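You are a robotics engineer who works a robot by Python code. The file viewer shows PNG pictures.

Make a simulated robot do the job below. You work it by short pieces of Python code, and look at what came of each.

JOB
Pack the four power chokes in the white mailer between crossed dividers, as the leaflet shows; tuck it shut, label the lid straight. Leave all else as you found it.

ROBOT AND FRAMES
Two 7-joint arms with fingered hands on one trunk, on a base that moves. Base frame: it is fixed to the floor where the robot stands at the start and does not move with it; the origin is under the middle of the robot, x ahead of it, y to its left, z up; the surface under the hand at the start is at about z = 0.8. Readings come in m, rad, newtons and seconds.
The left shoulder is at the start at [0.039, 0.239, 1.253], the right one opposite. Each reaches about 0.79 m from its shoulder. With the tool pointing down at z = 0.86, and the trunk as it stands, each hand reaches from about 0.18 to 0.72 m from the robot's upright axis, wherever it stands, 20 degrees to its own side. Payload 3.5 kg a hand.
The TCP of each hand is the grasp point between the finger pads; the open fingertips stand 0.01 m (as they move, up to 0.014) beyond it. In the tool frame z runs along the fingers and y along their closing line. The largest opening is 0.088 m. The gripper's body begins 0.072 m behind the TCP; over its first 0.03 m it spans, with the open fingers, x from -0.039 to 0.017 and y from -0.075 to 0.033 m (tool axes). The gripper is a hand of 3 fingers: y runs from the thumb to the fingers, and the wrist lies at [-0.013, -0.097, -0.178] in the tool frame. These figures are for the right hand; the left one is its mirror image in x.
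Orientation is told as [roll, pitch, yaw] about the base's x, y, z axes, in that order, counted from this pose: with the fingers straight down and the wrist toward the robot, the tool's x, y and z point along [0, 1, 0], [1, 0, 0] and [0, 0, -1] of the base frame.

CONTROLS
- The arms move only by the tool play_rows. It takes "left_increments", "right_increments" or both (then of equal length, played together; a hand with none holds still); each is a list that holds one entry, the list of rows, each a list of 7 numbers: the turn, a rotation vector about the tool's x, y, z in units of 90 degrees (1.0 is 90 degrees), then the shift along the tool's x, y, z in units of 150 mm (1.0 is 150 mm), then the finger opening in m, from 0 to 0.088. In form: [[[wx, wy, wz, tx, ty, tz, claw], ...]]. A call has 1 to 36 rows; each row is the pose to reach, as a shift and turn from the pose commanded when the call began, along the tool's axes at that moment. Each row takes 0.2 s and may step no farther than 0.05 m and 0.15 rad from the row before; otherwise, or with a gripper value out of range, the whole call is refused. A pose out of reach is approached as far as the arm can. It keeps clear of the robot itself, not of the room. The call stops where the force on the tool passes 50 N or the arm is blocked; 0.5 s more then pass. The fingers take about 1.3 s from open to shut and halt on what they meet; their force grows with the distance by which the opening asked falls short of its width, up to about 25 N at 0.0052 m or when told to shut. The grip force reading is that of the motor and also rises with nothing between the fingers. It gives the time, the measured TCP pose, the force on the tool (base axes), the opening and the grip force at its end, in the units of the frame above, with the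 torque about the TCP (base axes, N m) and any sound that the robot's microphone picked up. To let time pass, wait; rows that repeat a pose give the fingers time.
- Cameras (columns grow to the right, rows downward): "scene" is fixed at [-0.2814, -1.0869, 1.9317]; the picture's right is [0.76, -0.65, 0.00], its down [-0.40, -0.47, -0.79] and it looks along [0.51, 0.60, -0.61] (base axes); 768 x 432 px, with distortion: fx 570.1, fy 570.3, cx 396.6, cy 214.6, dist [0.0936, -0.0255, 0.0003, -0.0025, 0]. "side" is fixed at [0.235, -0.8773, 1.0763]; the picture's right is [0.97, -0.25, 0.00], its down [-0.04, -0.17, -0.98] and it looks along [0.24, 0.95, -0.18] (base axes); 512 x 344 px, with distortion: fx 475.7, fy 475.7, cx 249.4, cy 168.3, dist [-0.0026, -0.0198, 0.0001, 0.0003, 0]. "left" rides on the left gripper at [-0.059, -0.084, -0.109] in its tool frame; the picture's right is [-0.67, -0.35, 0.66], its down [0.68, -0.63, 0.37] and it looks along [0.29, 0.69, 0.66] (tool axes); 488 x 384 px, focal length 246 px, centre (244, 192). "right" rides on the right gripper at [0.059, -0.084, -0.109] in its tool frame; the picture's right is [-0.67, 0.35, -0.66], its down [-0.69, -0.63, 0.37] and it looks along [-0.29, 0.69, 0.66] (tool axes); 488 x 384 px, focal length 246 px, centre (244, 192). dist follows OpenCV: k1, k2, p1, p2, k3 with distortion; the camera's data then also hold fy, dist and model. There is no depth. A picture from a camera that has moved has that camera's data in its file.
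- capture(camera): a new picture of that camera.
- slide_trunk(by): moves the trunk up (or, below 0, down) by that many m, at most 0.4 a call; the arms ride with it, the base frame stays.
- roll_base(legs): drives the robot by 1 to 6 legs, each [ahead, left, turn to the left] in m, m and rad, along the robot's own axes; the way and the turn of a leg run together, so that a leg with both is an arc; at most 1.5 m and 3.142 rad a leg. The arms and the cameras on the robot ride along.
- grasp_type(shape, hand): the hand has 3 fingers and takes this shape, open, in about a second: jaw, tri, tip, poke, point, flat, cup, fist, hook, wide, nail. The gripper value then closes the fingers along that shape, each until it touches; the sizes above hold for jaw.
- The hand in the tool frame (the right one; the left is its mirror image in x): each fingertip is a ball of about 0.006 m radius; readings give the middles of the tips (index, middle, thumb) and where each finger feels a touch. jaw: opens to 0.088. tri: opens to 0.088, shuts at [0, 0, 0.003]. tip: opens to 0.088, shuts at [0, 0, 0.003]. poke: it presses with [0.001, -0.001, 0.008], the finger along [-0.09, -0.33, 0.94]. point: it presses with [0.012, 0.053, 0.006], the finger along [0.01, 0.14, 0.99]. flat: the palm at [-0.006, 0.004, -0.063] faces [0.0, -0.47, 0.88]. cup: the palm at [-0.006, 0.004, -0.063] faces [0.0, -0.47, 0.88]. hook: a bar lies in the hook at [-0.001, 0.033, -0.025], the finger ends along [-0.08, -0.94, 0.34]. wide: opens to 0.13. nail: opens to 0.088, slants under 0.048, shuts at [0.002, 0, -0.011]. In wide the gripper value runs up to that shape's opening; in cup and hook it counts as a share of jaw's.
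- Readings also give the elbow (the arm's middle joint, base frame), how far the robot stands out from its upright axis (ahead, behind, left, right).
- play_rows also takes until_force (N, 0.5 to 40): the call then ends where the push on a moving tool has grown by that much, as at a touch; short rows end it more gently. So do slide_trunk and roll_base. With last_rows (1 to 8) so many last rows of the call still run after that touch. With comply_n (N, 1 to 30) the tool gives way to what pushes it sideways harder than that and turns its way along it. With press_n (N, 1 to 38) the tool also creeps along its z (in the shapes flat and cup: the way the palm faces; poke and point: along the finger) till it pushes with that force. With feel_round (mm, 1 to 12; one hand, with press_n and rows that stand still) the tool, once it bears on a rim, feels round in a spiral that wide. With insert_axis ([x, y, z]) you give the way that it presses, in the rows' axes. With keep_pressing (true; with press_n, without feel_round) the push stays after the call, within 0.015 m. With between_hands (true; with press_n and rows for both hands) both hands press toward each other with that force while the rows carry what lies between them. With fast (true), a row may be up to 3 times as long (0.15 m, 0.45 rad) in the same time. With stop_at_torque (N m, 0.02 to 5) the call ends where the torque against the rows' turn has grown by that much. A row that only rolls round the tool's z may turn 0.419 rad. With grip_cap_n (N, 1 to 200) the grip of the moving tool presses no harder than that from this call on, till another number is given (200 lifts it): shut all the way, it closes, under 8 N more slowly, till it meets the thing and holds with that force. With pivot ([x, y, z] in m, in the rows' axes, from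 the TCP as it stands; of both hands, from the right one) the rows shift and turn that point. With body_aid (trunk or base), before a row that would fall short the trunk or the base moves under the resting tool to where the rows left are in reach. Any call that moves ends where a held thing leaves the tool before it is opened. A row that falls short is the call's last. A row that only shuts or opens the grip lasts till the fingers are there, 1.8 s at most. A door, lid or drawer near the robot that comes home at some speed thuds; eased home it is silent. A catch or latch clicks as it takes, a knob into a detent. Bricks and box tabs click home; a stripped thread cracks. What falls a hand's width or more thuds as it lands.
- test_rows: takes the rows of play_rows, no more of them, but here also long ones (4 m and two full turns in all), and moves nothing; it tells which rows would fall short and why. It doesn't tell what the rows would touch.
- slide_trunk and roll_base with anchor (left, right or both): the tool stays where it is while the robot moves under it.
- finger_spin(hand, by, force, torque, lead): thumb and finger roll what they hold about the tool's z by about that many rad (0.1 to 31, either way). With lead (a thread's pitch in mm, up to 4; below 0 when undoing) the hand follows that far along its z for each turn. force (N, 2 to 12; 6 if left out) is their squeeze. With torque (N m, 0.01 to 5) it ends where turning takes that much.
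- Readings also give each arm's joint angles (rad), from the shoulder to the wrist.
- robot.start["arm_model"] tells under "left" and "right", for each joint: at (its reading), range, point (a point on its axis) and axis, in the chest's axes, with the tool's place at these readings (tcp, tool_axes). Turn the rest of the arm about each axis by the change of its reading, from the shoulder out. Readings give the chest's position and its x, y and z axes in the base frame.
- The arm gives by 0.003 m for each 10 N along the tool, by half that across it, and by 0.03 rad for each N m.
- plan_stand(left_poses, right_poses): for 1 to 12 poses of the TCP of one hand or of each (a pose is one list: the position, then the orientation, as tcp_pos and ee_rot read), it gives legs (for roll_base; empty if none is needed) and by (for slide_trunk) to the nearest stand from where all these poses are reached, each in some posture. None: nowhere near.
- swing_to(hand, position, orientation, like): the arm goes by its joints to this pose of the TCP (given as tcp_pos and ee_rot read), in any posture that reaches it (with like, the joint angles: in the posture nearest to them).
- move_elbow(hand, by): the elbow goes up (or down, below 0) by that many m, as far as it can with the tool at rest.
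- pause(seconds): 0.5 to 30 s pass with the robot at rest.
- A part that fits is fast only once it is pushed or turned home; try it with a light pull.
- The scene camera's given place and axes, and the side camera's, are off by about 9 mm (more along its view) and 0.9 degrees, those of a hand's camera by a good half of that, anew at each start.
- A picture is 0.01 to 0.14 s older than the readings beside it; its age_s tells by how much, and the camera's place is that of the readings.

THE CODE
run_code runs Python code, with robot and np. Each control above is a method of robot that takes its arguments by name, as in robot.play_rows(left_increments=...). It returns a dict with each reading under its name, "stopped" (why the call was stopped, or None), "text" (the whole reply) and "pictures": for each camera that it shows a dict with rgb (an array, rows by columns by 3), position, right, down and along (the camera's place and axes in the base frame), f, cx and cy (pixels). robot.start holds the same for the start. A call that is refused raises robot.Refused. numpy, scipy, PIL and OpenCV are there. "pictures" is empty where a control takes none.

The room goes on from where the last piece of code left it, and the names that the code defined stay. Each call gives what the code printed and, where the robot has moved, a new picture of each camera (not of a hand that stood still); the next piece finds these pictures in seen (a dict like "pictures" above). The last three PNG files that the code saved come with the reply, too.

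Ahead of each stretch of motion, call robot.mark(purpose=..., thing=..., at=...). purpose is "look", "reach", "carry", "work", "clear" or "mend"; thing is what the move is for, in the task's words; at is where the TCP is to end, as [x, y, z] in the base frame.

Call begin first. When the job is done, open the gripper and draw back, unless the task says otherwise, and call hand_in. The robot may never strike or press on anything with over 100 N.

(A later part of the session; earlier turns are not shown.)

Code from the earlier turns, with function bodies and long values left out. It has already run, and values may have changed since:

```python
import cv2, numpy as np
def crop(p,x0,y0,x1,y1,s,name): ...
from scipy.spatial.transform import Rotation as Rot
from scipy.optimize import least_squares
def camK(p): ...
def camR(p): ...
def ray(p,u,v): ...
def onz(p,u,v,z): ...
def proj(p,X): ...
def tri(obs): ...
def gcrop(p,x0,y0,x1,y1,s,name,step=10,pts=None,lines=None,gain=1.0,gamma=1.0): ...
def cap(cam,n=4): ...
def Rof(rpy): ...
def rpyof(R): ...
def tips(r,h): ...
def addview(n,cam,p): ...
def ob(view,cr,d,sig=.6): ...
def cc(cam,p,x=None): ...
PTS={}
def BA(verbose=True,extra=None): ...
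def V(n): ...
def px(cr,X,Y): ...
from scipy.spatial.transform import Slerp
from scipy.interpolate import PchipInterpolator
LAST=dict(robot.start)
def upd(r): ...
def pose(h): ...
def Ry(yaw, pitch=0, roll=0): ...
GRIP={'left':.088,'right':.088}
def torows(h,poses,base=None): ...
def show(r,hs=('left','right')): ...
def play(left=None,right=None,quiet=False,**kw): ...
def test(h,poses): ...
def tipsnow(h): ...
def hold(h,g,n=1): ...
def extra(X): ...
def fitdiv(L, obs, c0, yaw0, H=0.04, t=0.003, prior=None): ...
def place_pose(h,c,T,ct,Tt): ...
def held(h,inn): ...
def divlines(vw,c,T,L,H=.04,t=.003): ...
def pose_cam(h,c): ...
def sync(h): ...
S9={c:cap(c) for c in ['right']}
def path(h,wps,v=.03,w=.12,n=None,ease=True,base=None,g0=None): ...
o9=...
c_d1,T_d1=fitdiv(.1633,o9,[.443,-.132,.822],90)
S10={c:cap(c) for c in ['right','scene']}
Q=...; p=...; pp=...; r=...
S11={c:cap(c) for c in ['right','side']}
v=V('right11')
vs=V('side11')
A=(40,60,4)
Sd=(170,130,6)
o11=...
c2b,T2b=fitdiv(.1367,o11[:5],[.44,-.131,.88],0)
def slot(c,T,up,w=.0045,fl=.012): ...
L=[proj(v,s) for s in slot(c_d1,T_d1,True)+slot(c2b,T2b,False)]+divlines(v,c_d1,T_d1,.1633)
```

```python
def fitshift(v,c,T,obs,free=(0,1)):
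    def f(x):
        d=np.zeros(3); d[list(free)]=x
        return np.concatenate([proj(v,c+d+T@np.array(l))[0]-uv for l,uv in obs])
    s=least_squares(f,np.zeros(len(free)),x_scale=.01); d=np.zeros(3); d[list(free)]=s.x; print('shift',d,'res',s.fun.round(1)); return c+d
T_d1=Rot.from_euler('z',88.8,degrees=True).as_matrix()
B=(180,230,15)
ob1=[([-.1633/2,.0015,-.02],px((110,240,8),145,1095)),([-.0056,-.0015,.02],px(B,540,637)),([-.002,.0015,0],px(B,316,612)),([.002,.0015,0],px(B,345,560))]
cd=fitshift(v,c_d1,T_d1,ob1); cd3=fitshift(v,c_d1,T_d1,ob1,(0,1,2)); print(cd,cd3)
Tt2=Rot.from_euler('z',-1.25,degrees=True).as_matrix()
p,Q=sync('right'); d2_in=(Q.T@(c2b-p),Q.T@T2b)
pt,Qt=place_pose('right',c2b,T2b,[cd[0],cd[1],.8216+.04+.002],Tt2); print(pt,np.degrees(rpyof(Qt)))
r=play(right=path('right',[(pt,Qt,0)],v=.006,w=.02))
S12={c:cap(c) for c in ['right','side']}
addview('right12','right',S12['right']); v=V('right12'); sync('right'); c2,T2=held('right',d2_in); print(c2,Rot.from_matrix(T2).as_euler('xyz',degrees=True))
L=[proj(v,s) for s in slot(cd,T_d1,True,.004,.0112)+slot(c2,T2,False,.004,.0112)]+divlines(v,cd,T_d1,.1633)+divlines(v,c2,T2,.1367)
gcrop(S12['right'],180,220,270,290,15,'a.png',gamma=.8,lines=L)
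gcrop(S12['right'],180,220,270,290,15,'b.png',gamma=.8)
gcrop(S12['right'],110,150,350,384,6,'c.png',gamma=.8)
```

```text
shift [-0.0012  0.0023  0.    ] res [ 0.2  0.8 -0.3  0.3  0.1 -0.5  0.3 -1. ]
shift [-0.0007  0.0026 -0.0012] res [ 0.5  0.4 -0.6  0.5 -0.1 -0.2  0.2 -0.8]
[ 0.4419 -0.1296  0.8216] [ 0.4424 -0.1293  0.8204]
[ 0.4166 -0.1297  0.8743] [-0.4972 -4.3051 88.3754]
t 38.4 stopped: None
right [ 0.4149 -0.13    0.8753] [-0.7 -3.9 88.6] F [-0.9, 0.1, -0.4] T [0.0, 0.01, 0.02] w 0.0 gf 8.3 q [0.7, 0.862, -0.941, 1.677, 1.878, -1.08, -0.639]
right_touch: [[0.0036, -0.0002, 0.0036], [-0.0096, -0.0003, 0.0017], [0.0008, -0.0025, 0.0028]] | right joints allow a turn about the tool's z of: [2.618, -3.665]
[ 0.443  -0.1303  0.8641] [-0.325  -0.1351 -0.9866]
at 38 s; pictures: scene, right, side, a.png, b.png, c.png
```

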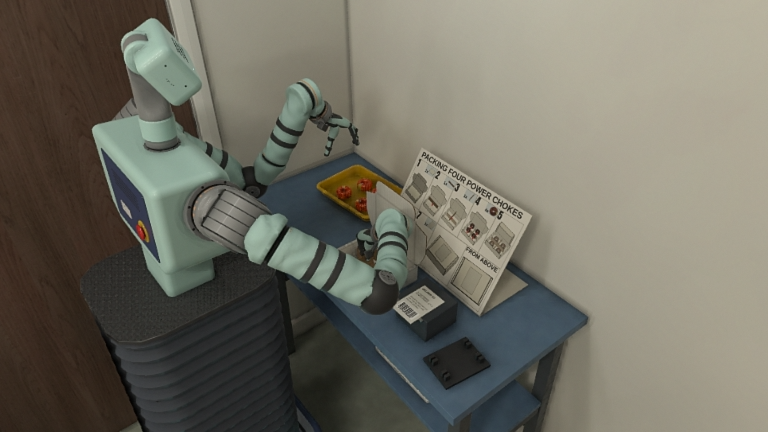

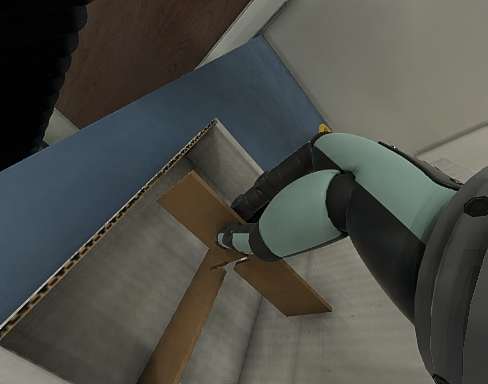

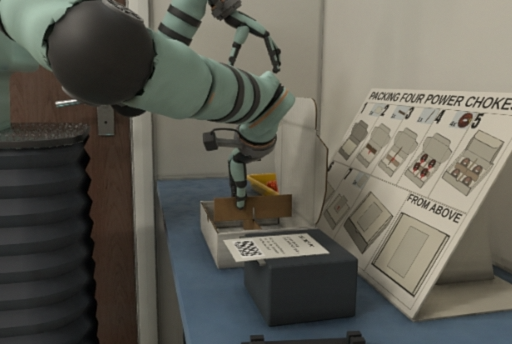

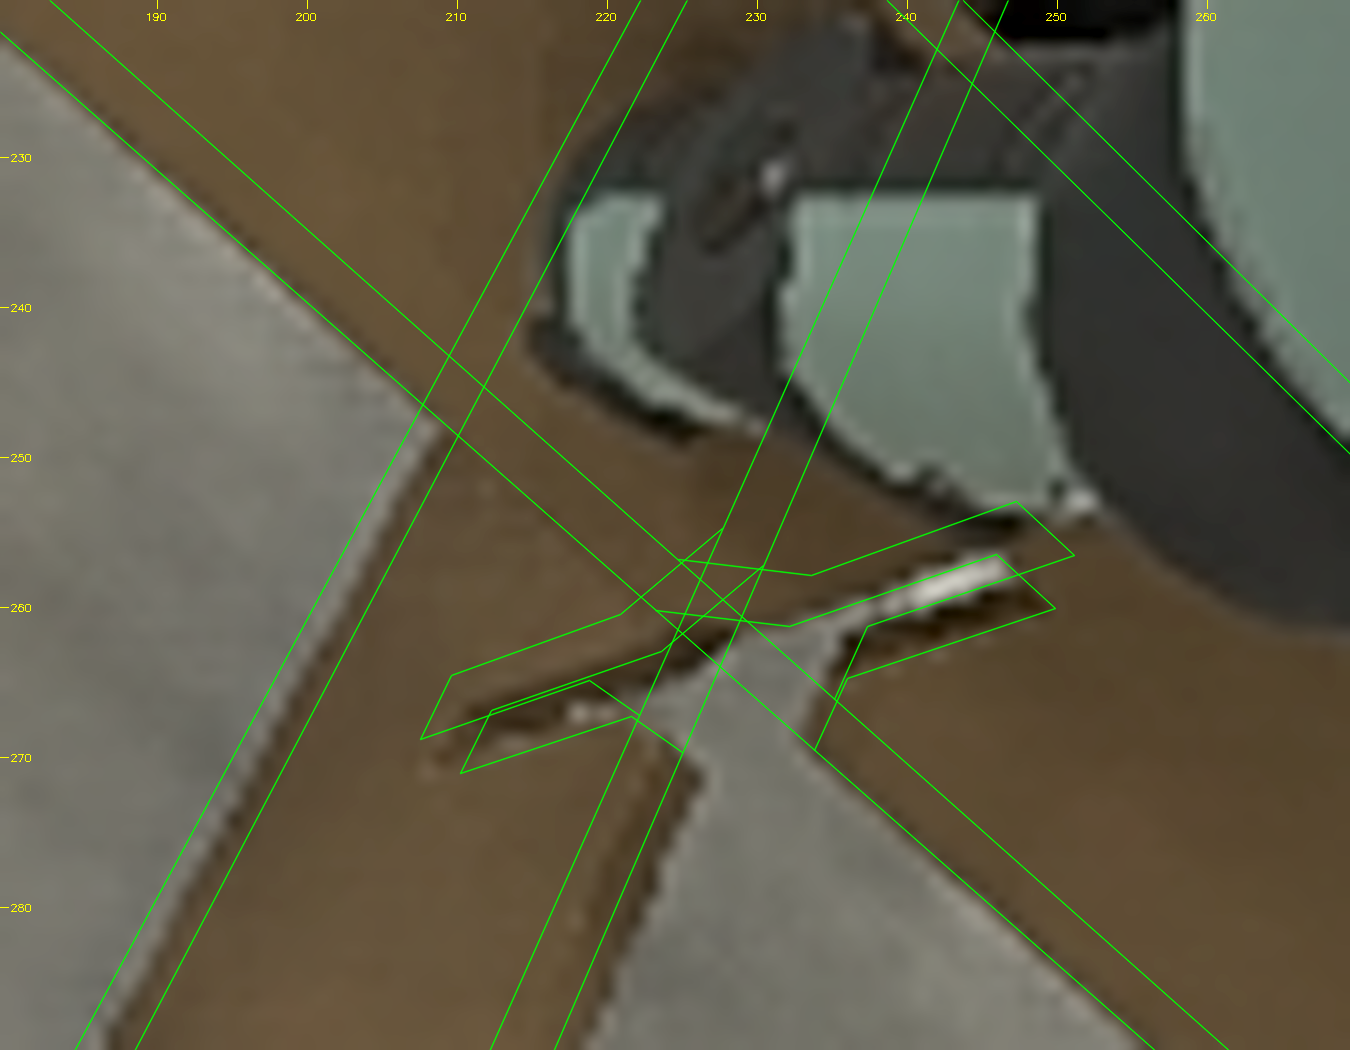

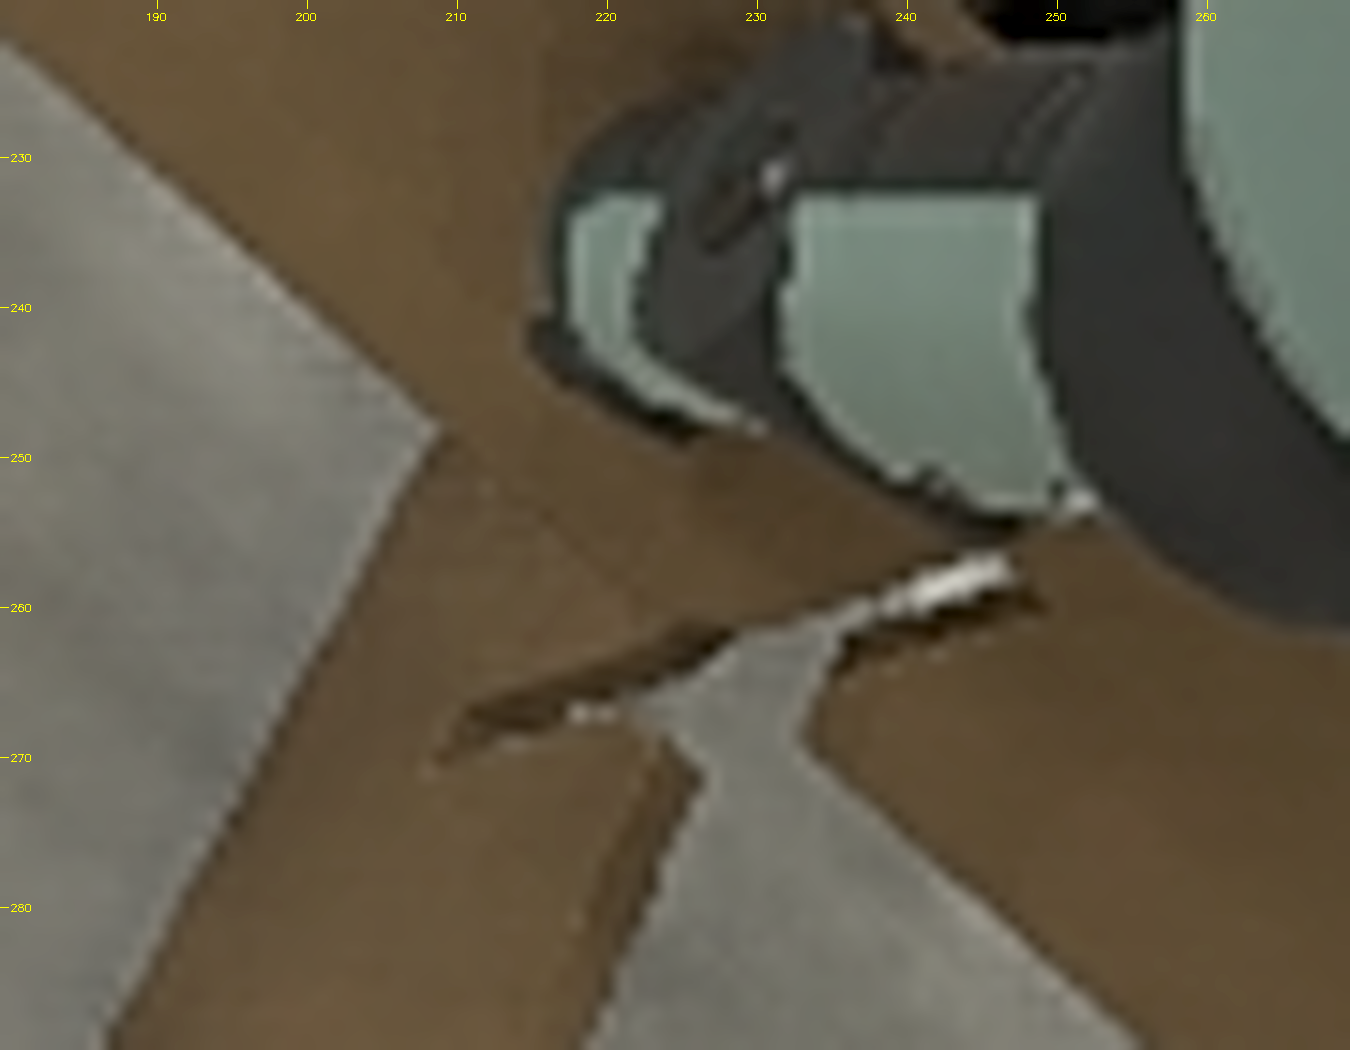

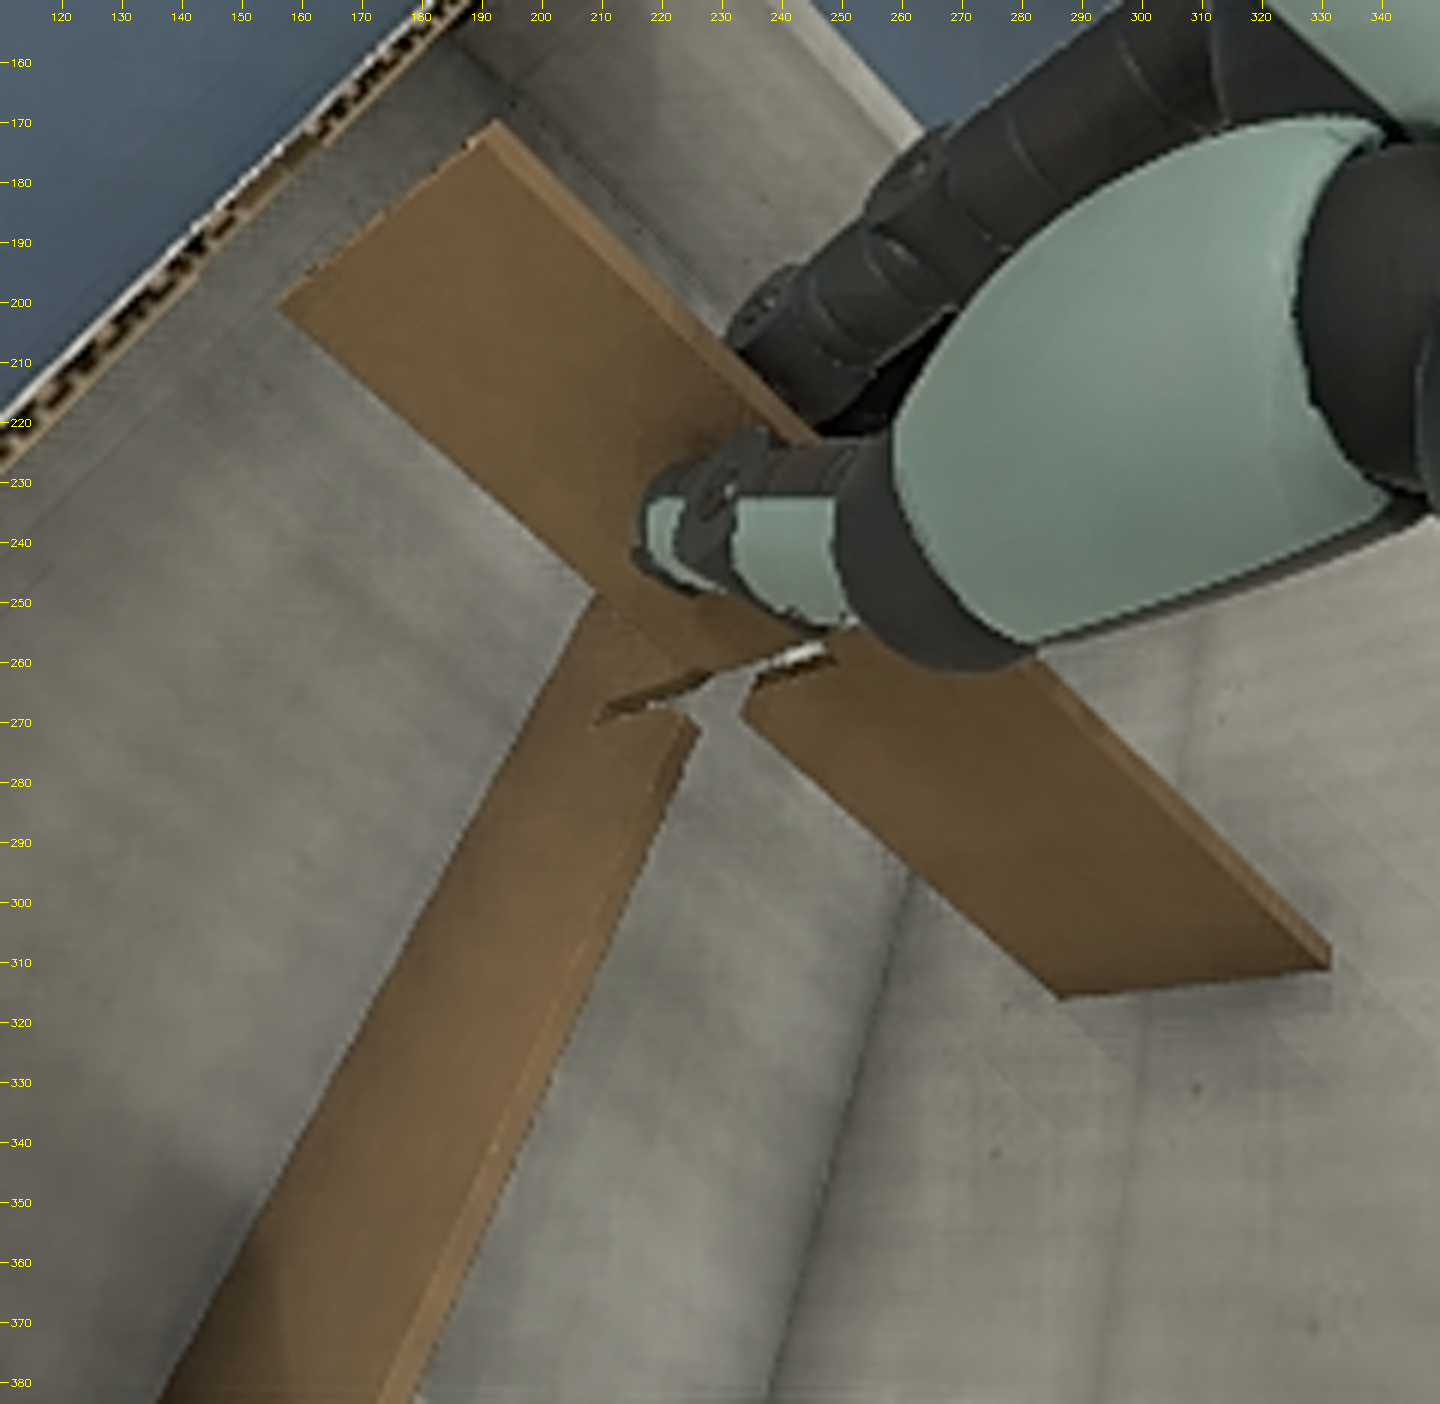

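```python
p,Q=pose('right')
zs=[.002,.005,.009,.013,.017,.020,.023,.026,.030,.034,.037,.039,.0405,.042,.043,.044]
r=play(right=[(p+[0,0,-z],Q,0) for z in zs],until_force=1.5)
S13={c:cap(c) for c in ['right','side']}
addview('right13','right',S13['right']); v=V('right13'); sync('right'); c2,T2=held('right',d2_in); print(c2,Rot.from_matrix(T2).as_euler('xyz',degrees=True))
gcrop(S13['right'],60,100,360,384,5,'c.png',gamma=.8,pts=divlines(v,c2,T2,.1367)[1])
```

```text
t 42.3 stopped: stopped in row 16 (right hand): the force on the tool changed by as much as was asked; the commanded pose now lies on the row's line, as far along as the tool got
right [ 0.4168 -0.1312  0.8319] [-0.7 -3.9 88.6] F [0.6, -0.2, -0.3] T [0.0, 0.02, -0.01] w 0.0004 gf 7.4 q [0.651, 0.792, -0.948, 1.564, 1.855, -1.047, -0.754]
right_touch: [[0.0043, 0.0002, 0.0032], [-0.0089, -0.0001, 0.0021], [0.0002, -0.0028, 0.0026]] | right joints allow a turn about the tool's z of: [2.443, -3.665] | stopped in row 16 (right hand): the force on the tool changed by as much as was asked; the commanded pose now lies on the row's line, as far along as the tool got
[ 0.4428 -0.1311  0.8219] [-0.429  -0.1593 -1.0018]
at 42 s; pictures: scene, right, side, c.png
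```

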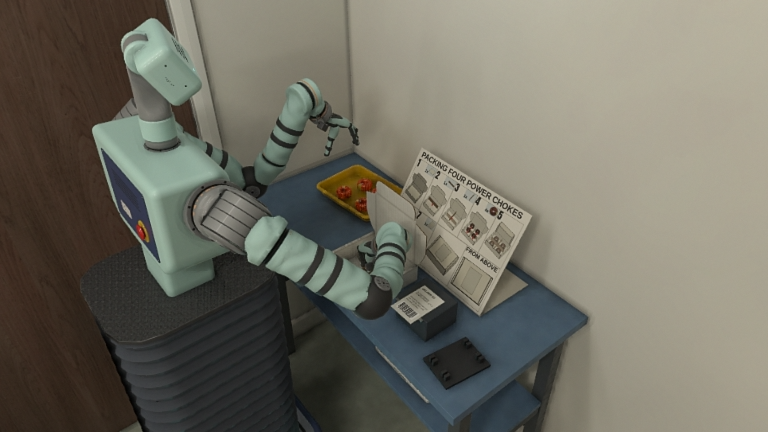

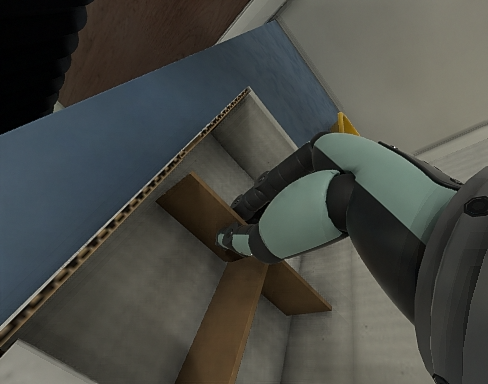

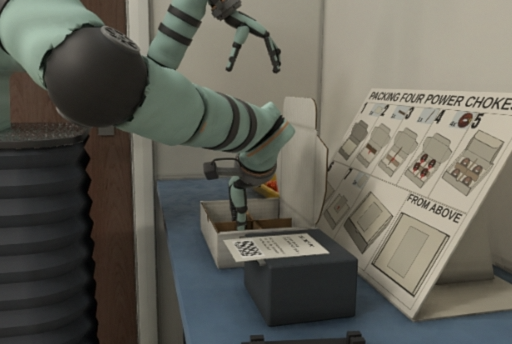

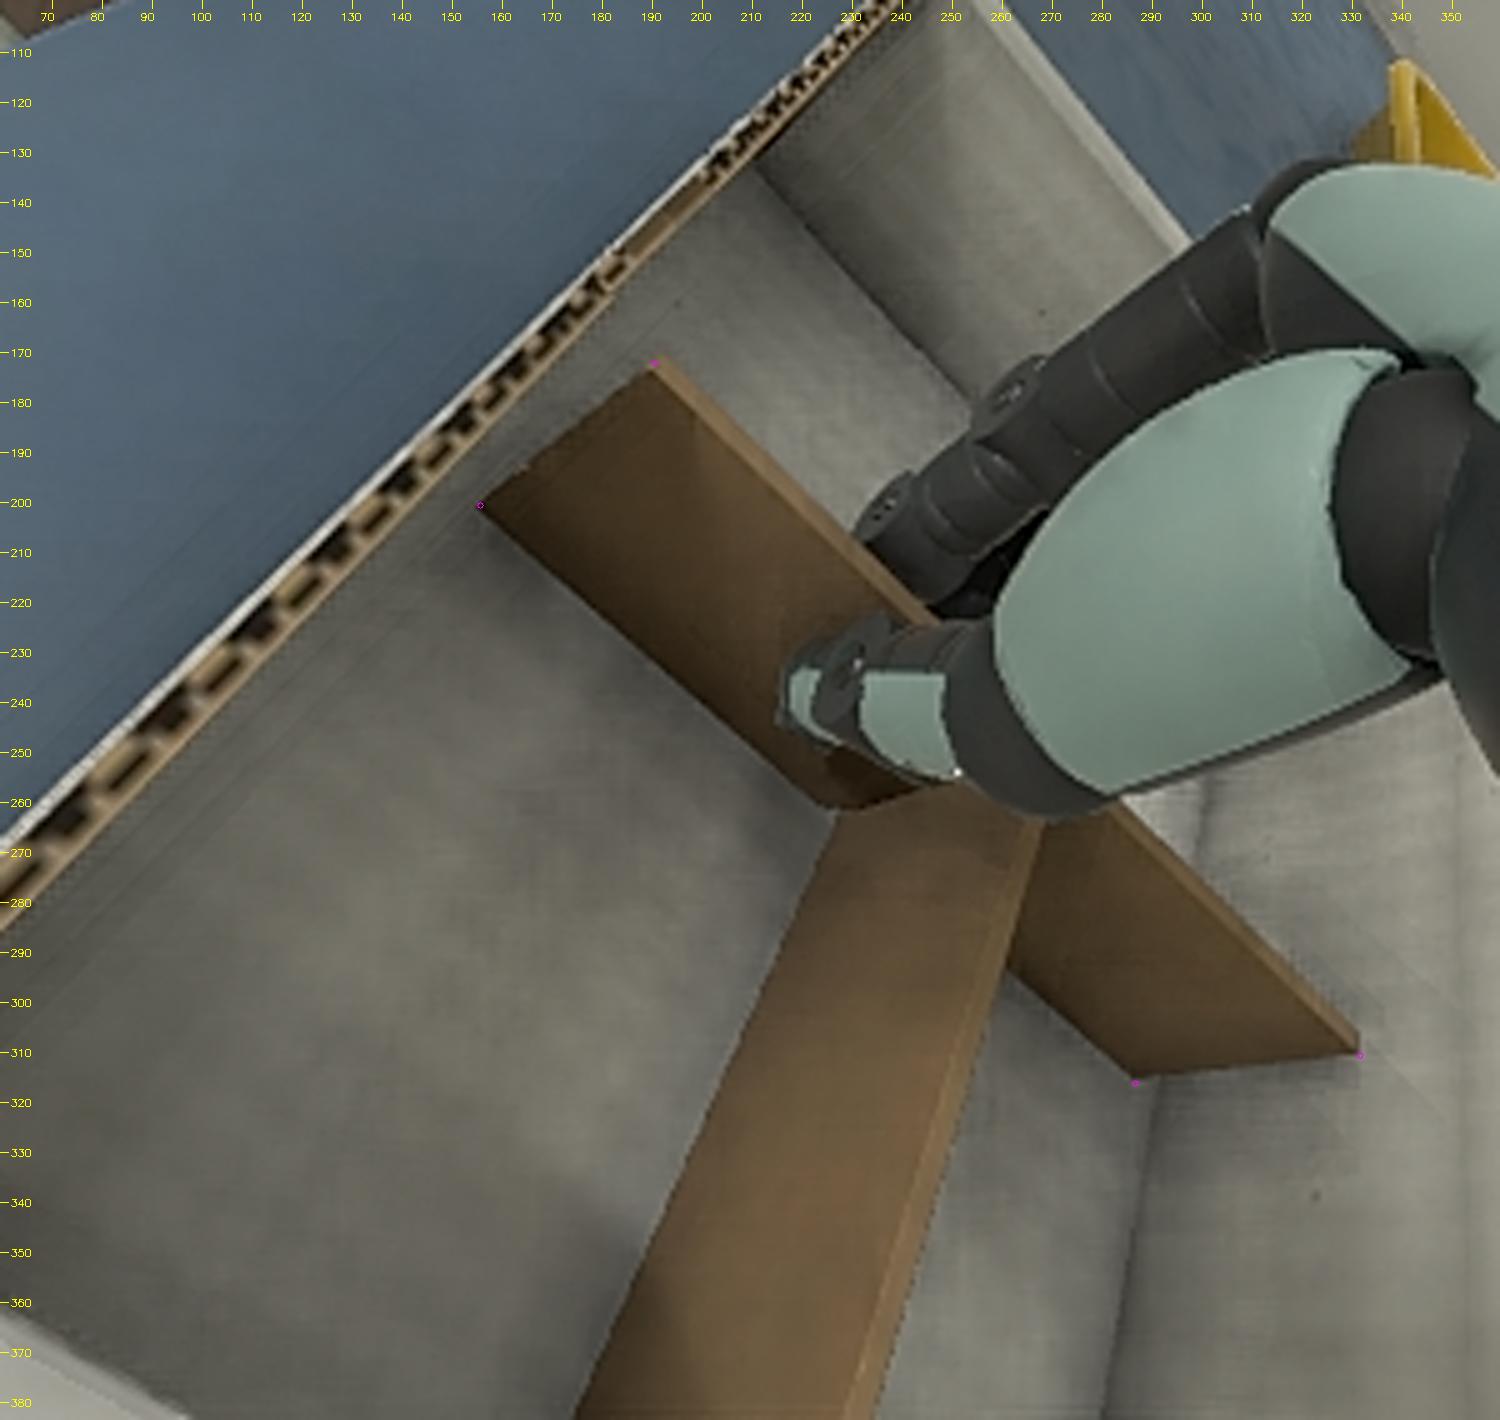

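```python
def RL(yaw,lean,h='left'):  # lean about the closing line, hand body toward tool -x (left) 
    return Ry(yaw)@Rot.from_euler('y',lean if h=='left' else -lean,degrees=True).as_matrix()
Q=RL(-60,15); print('body dir',Q@[0,0,-1])
def pl(p,Q): return [*map(float,p),*map(float,rpyof(Q))]
CH=dict(a=[.599,.233],b=[.679,.226],c=[.683,.154],d=[.604,.137])
CELL=dict(BL=[.482,-.087],BR=[.480,-.177],FL=[.406,-.086],FR=[.404,-.176])
for yt in(-20,-45):
    ps=[pl([*c,.817],RL(yt,15)) for c in CH.values()]+[pl([*c,.817],RL(-60,15)) for c in CELL.values()]
    print(robot.plan_stand(left_poses=ps)['text'])
v=V('left0')
for nm,q in dict(BR=(325,633),FR=(595,895),FL=(170,1300)).items(): print(nm,[onz(v,*px((210,20,4),*q),z) for z in(.83,.84)])
v=V('scene0')
for nm,q in dict(BL=(335,32),FL=(47,185),FR=(390,428)).items(): print(nm,[onz(v,*px((310,160,7),*q),z) for z in(.83,.84)])
print(tri([(V('scene0'),*px((310,160,7),47,185)),(V('side0'),*px((190,0,4),220,706))]))
```

```text
body dir [-0.2241 -0.1294  0.9659]
legs: []
by: -0.2
legs: [[0.075, 0.0, 0.0]]
by: -0.2
BR [array([0.7451, 0.0713, 0.83  ]), array([0.7363, 0.0698, 0.84  ])]
FR [array([0.5584, 0.055 , 0.83  ]), array([0.5546, 0.0538, 0.84  ])]
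FL [array([0.5342, 0.3036, 0.83  ]), array([0.531, 0.296, 0.84 ])]
BL [array([0.7274, 0.3247, 0.83  ]), array([0.7183, 0.3119, 0.84  ])]
FL [array([0.5375, 0.3028, 0.83  ]), array([0.5301, 0.2902, 0.84  ])]
FR [array([0.549 , 0.0462, 0.83  ]), array([0.5414, 0.0359, 0.84  ])]
(array([0.535 , 0.2992, 0.8327]), array([0.0005, 0.0005]))
at 42 s; pictures: scene, side
```

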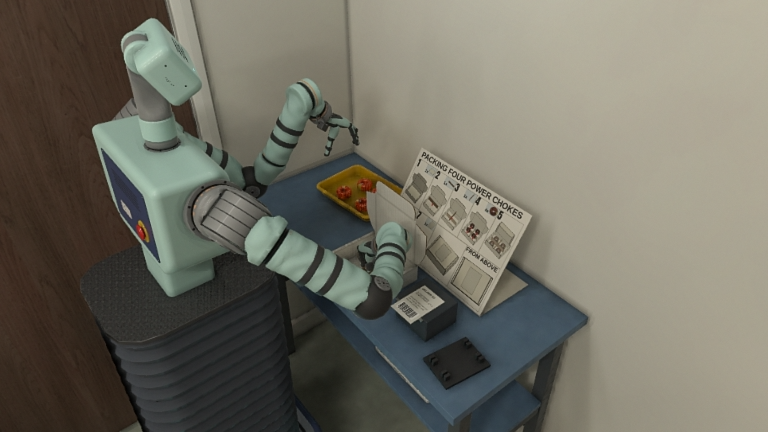

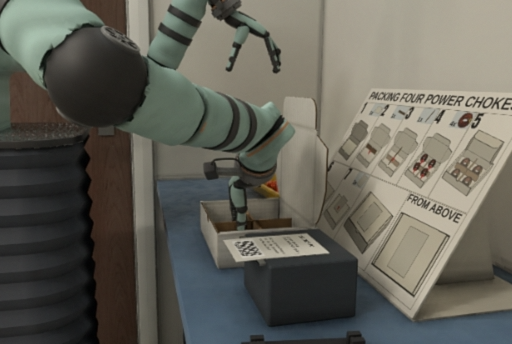

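```python
robot.mark(purpose="clear",thing="crossed dividers",at=[.38,-.36,1.06])
r=play(right=hold('right',.018,1),quiet=True)
p,Q=sync('right')
pp=path('right',[(p+[0,0,.045],Q,.018,.02),([.405,-.17,.96],Ry(80),.018),([.38,-.36,1.06],Ry(40),.018)],v=.04)
r=play(right=pp)
robot.mark(purpose="reach",thing="power choke",at=[.604,.137,.817])
r=upd(robot.slide_trunk(by=-.1)); print(r['text'])
r=upd(robot.grasp_type(shape='tip',hand='left')); GRIP['left']=.088; print(LAST['left_fingertips'])
S14={c:cap(c) for c in ['left','side','scene']}
gcrop(S14['left'],0,0,488,384,3,'a.png',step=20,gamma=.9)
gcrop(S14['side'],180,20,350,290,5,'b.png',gamma=.9)
gcrop(S14['scene'],300,130,440,310,7,'c.png',gamma=.9)
```

```text
t 46.8 stopped: None
right [ 0.3783 -0.3598  1.0596] [ 0.4 -0.3 39.9] F [0.4, 0.7, 0.7] T [0.03, -0.01, 0.04] w 0.0169 gf 0.1 q [0.452, 1.915, -0.672, 2.122, 2.178, -0.646, -0.248]
right joints allow a turn about the tool's z of: [0.175, -1.396]
time_s: 48.5
left_tcp_pos: [0.4928, 0.0699, 0.9937]
left_ee_rot: [0.004, 0.024, -0.001]
left_ft_force: [0.4, -0.2, 0.3]
left_wrist_torque: [0.01, 0.01, 0.0]
left_grip_width: 0.0877
left_finger_force: 0.0
left_shape: jaw
left_fingertips: [[-0.0054, 0.0489, 0.0027], [0.009, 0.0506, 0.0026], [-0.0001, -0.0509, 0.0011]]
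left_joint angles: [0.848, -0.246, -0.073, 2.002, 0.927, -2.864, 1.438]
left_elbow: [0.2505, 0.1292, 0.9322]
right_tcp_pos: [0.3786, -0.3597, 0.9604]
right_ee_rot: [0.002, -0.005, 0.698]
right_ft_force: [0.3, -0.8, 0.2]
right_wrist_torque: [0.02, 0.01, -0.01]
right_grip_width: 0.0169
right_finger_force: 0.1
right_shape: jaw
right_fingertips: [[0.0047, 0.0147, 0.0035], [-0.0088, 0.0144, 0.003], [-0.0001, -0.0162, 0.0026]]
right_joint angles: [0.548, 2.108, -0.78, 2.222, 2.368, -0.482, -0.482]
right_elbow: [0.0717, -0.5074, 1.2852]
trunk travel left (down, up): [-0.225, 0.23]
robot x, y, heading: [0.0016, -0.002, -0.005]
stands out: [0.557, 0.23, 0.314, 0.583]
chest position: [0.0147, -0.0014, 1.1481]
chest axes: [[0.9899, 0.0002, -0.1416], [0.0, 1.0, 0.0017], [0.1416, -0.0017, 0.9899]]
[[0.0008, 0.0481, 0.0018], [0.0081, -0.003, -0.0353], [-0.0001, -0.0509, 0.0011]]
at 49 s; pictures: scene, right, left, side, a.png, b.png, c.png
```

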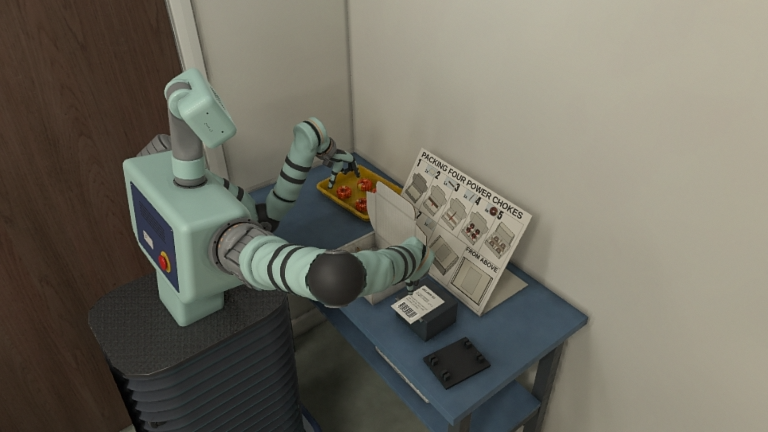

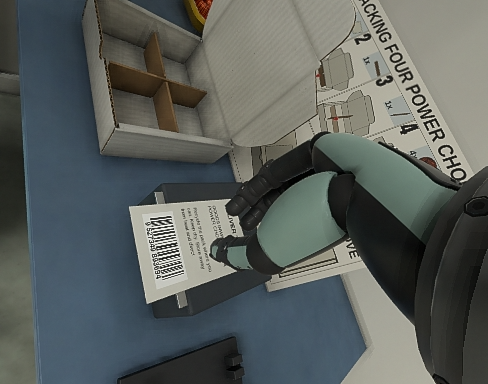

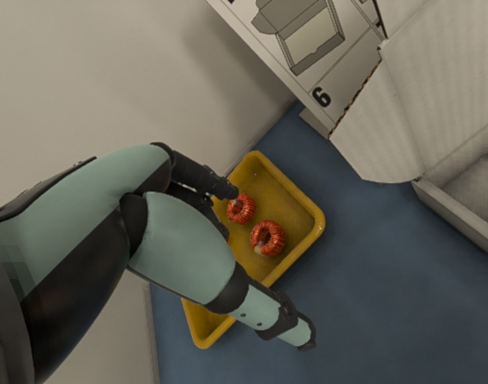

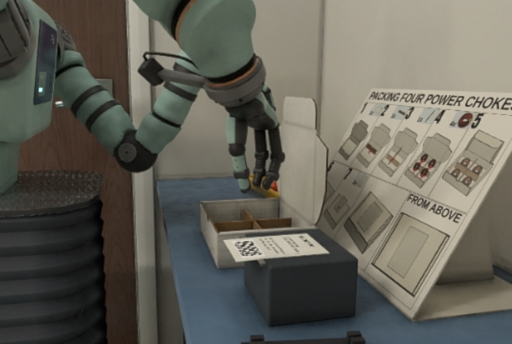

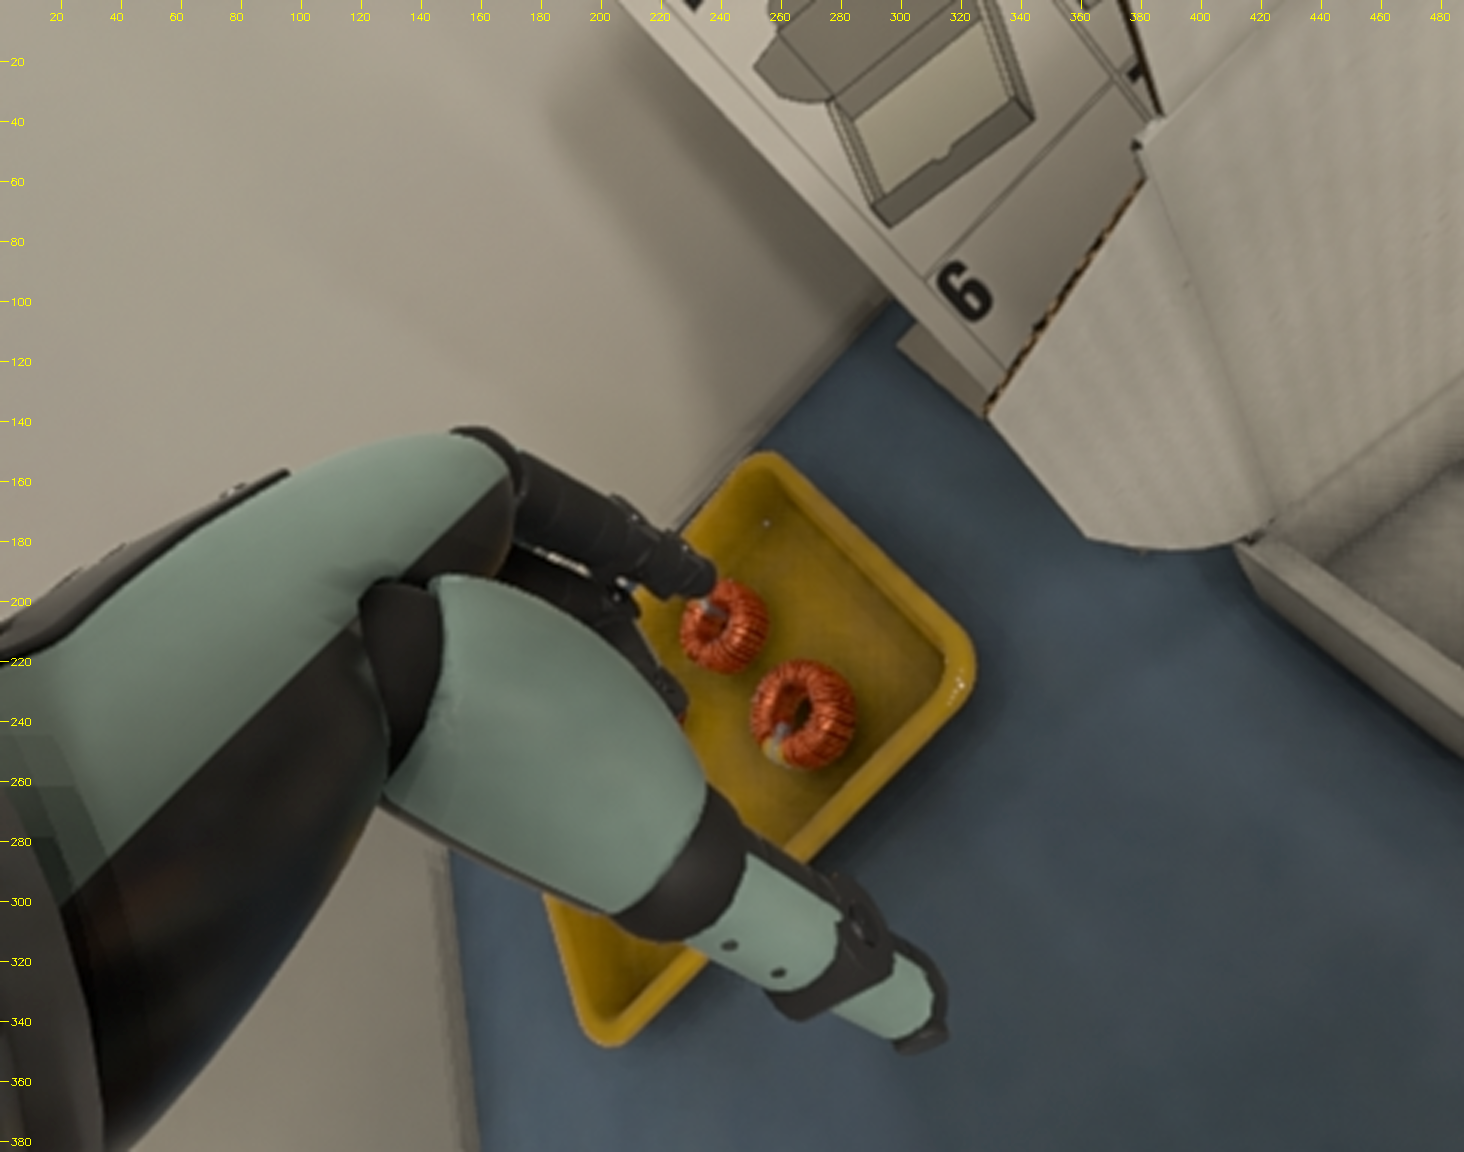

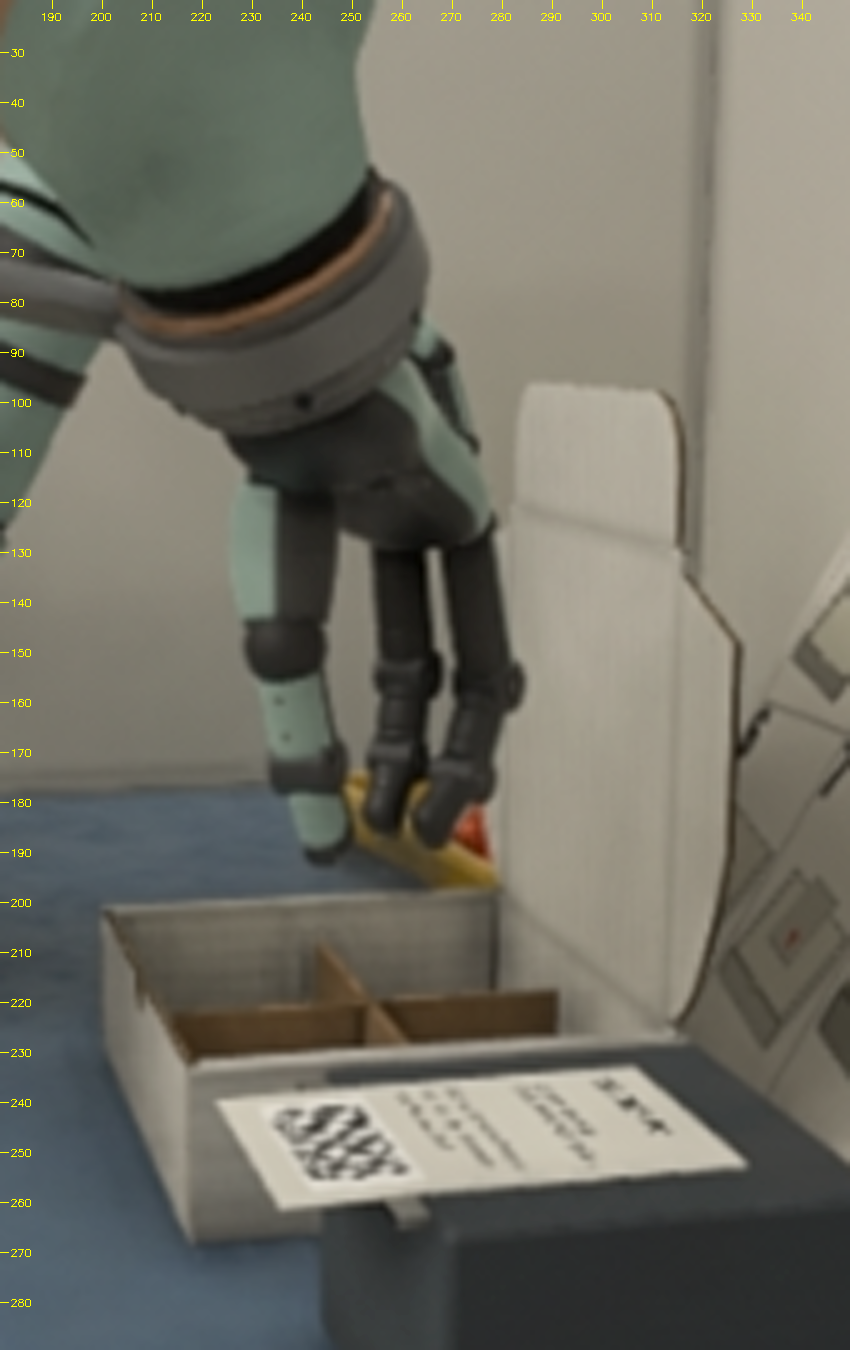

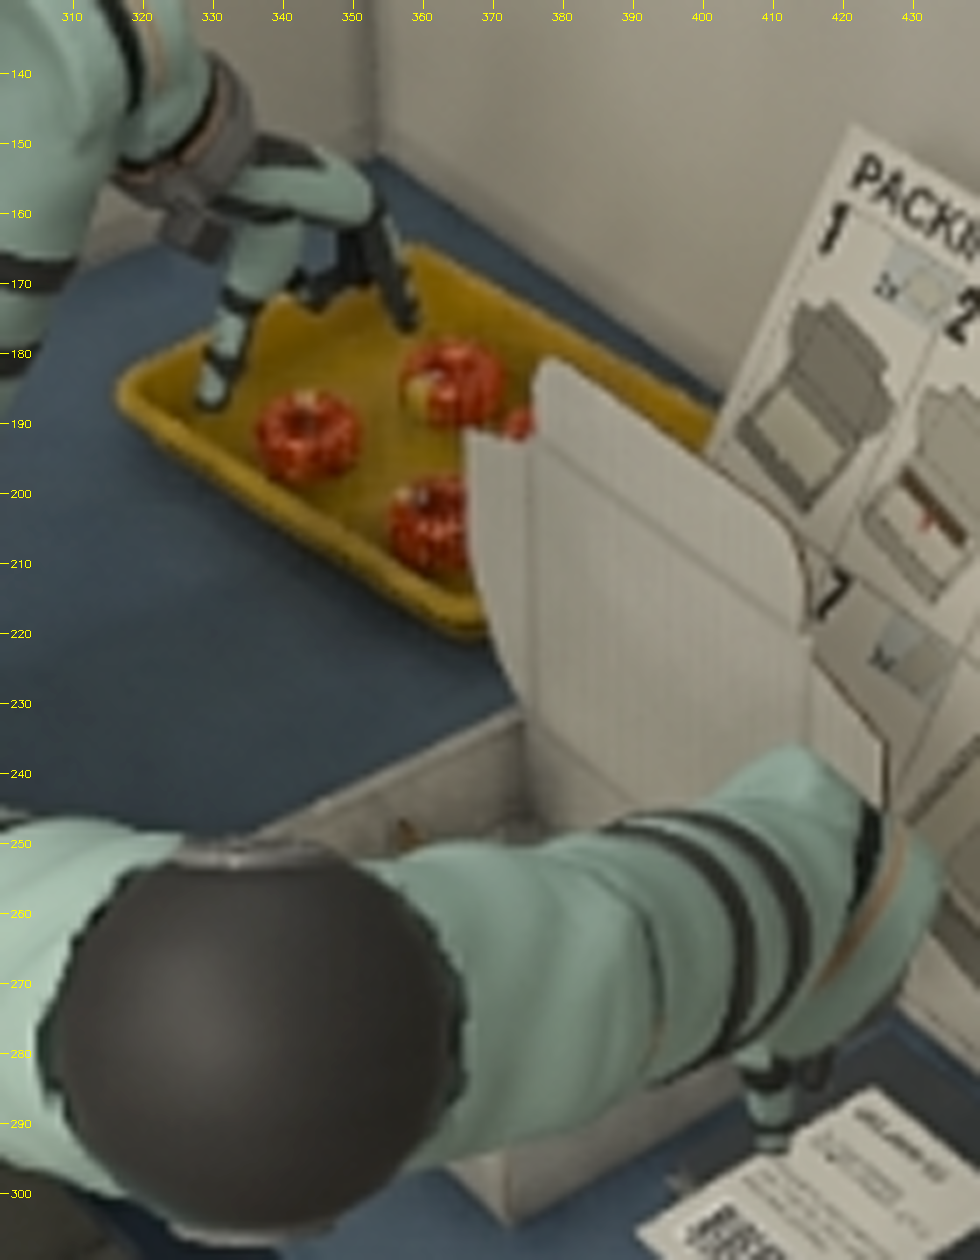

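```python
addview('left14','left',S14['left'])
def redblobs(p,minpx=40):
    im=p['rgb'].astype(float); hsv=cv2.cvtColor(p['rgb'],cv2.COLOR_RGB2HSV)
    m=(((hsv[...,0]<13)|(hsv[...,0]>170))&(hsv[...,1]>130)&(hsv[...,2]>45)).astype(np.uint8)
    m=cv2.morphologyEx(m,cv2.MORPH_CLOSE,np.ones((3,3),np.uint8))
    cs,_=cv2.findContours(m,cv2.RETR_EXTERNAL,cv2.CHAIN_APPROX_NONE)
    out=[]
    for c in cs:
        if cv2.contourArea(c)<minpx: continue
        h=cv2.convexHull(c); mm=np.zeros_like(m); cv2.fillConvexPoly(mm,h,1); c2=cv2.findContours(mm,cv2.RETR_EXTERNAL,cv2.CHAIN_APPROX_NONE)[0][0]
        out.append(cv2.fitEllipse(c2))
    return out
for n in('left0','left14','scene0'):
    v=V(n)
    for e in redblobs(v):
        X=onz(v,*e[0],.815); dep=(X-v['position'])@v['along']
        if X[1]>0 and X[0]<.75: print(n,np.round(e[0],1),np.round(e[1],1),X,'size',(np.array(e[1])+1)*dep/v['f'])
print(tri([(V('left0'),*px((210,20,4),384,935)),(V('left14'),*px((0,0,3),804,714))]))
print(tri([(V('left0'),*px((210,20,4),279,829)),(V('left14'),*px((0,0,3),724,626))]))
gcrop(S14['left'],215,180,300,265,12,'a.png')
sync('left')
for yt in(-20,-40):
  for k in 'dacb':
    print(k,yt); test('left',[([*CH[k],.90],RL(yt,15),.07),([*CH[k],.817],RL(yt,15),.07),([*CH[k],.92],RL(yt,15),.07),([.46,-.02,.93],RL(-50,15),.07),([*CELL['BR'],.90],RL(-60,15),.07),([*CELL['BR'],.817],RL(-60,15),.07)])
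```

```text
left0 [271.8 282.7] [13.8 25.8] [0.6051 0.2246 0.815 ] size [0.0277 0.0501]
left0 [305.8 253.1] [27.6 30.4] [0.6071 0.1374 0.815 ] size [0.0508 0.0559]
left0 [255.3 250.9] [22.2 24.9] [0.6819 0.2271 0.815 ] size [0.0485 0.0541]
left0 [279.4 227.3] [25.  25.6] [0.6849 0.1542 0.815 ] size [0.0525 0.0537]
left14 [267.4 237.4] [33.9 35.7] [0.6082 0.1378 0.815 ] size [0.0513 0.0538]
left14 [241.1 208.3] [27.9 30.1] [0.6866 0.1541 0.815 ] size [0.0493 0.053 ]
scene0 [140.3 232.4] [ 6.3 15.4] [0.0035 0.4488 0.815 ] size [0.0225 0.0506]
scene0 [361.3 204.8] [10.8 13.5] [0.6021 0.1374 0.815 ] size [0.0387 0.0477]
scene0 [343.4 192.6] [12.5 14. ] [0.5973 0.2309 0.815 ] size [0.0456 0.0509]
scene0 [366.9 185.5] [11.1 17.6] [0.6843 0.2142 0.815 ] size [0.0417 0.0642]
(array([0.6061, 0.137 , 0.817 ]), array([0.0003, 0.0003]))
(array([0.6833, 0.1524, 0.8187]), array([0.0001, 0.0001]))
d -20
every row is in reach
left fingertips at the last pose, as now bent (base frame): [[0.501, -0.218, 0.815], [0.474, -0.175, 0.853], [0.452, -0.133, 0.816]]
a -20
every row is in reach
left fingertips at the last pose, as now bent (base frame): [[0.501, -0.218, 0.815], [0.474, -0.175, 0.853], [0.452, -0.133, 0.816]]
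c -20
every row is in reach
left fingertips at the last pose, as now bent (base frame): [[0.501, -0.218, 0.815], [0.474, -0.175, 0.853], [0.452, -0.133, 0.816]]
b -20
every row is in reach
left fingertips at the last pose, as now bent (base frame): [[0.501, -0.218, 0.815], [0.474, -0.175, 0.853], [0.452, -0.133, 0.816]]
d -40
every row is in reach
left fingertips at the last pose, as now bent (base frame): [[0.501, -0.218, 0.815], [0.474, -0.175, 0.853], [0.452, -0.133, 0.816]]
a -40
every row is in reach
left fingertips at the last pose, as now bent (base frame): [[0.501, -0.218, 0.815], [0.474, -0.175, 0.853], [0.452, -0.133, 0.816]]
c -40
every row is in reach
left fingertips at the last pose, as now bent (base frame): [[0.501, -0.218, 0.815], [0.474, -0.175, 0.853], [0.452, -0.133, 0.816]]
b -40
every row is in reach
left fingertips at the last pose, as now bent (base frame): [[0.501, -0.218, 0.815], [0.474, -0.175, 0.853], [0.452, -0.133, 0.816]]
at 49 s; pictures: scene, side, a.png
```

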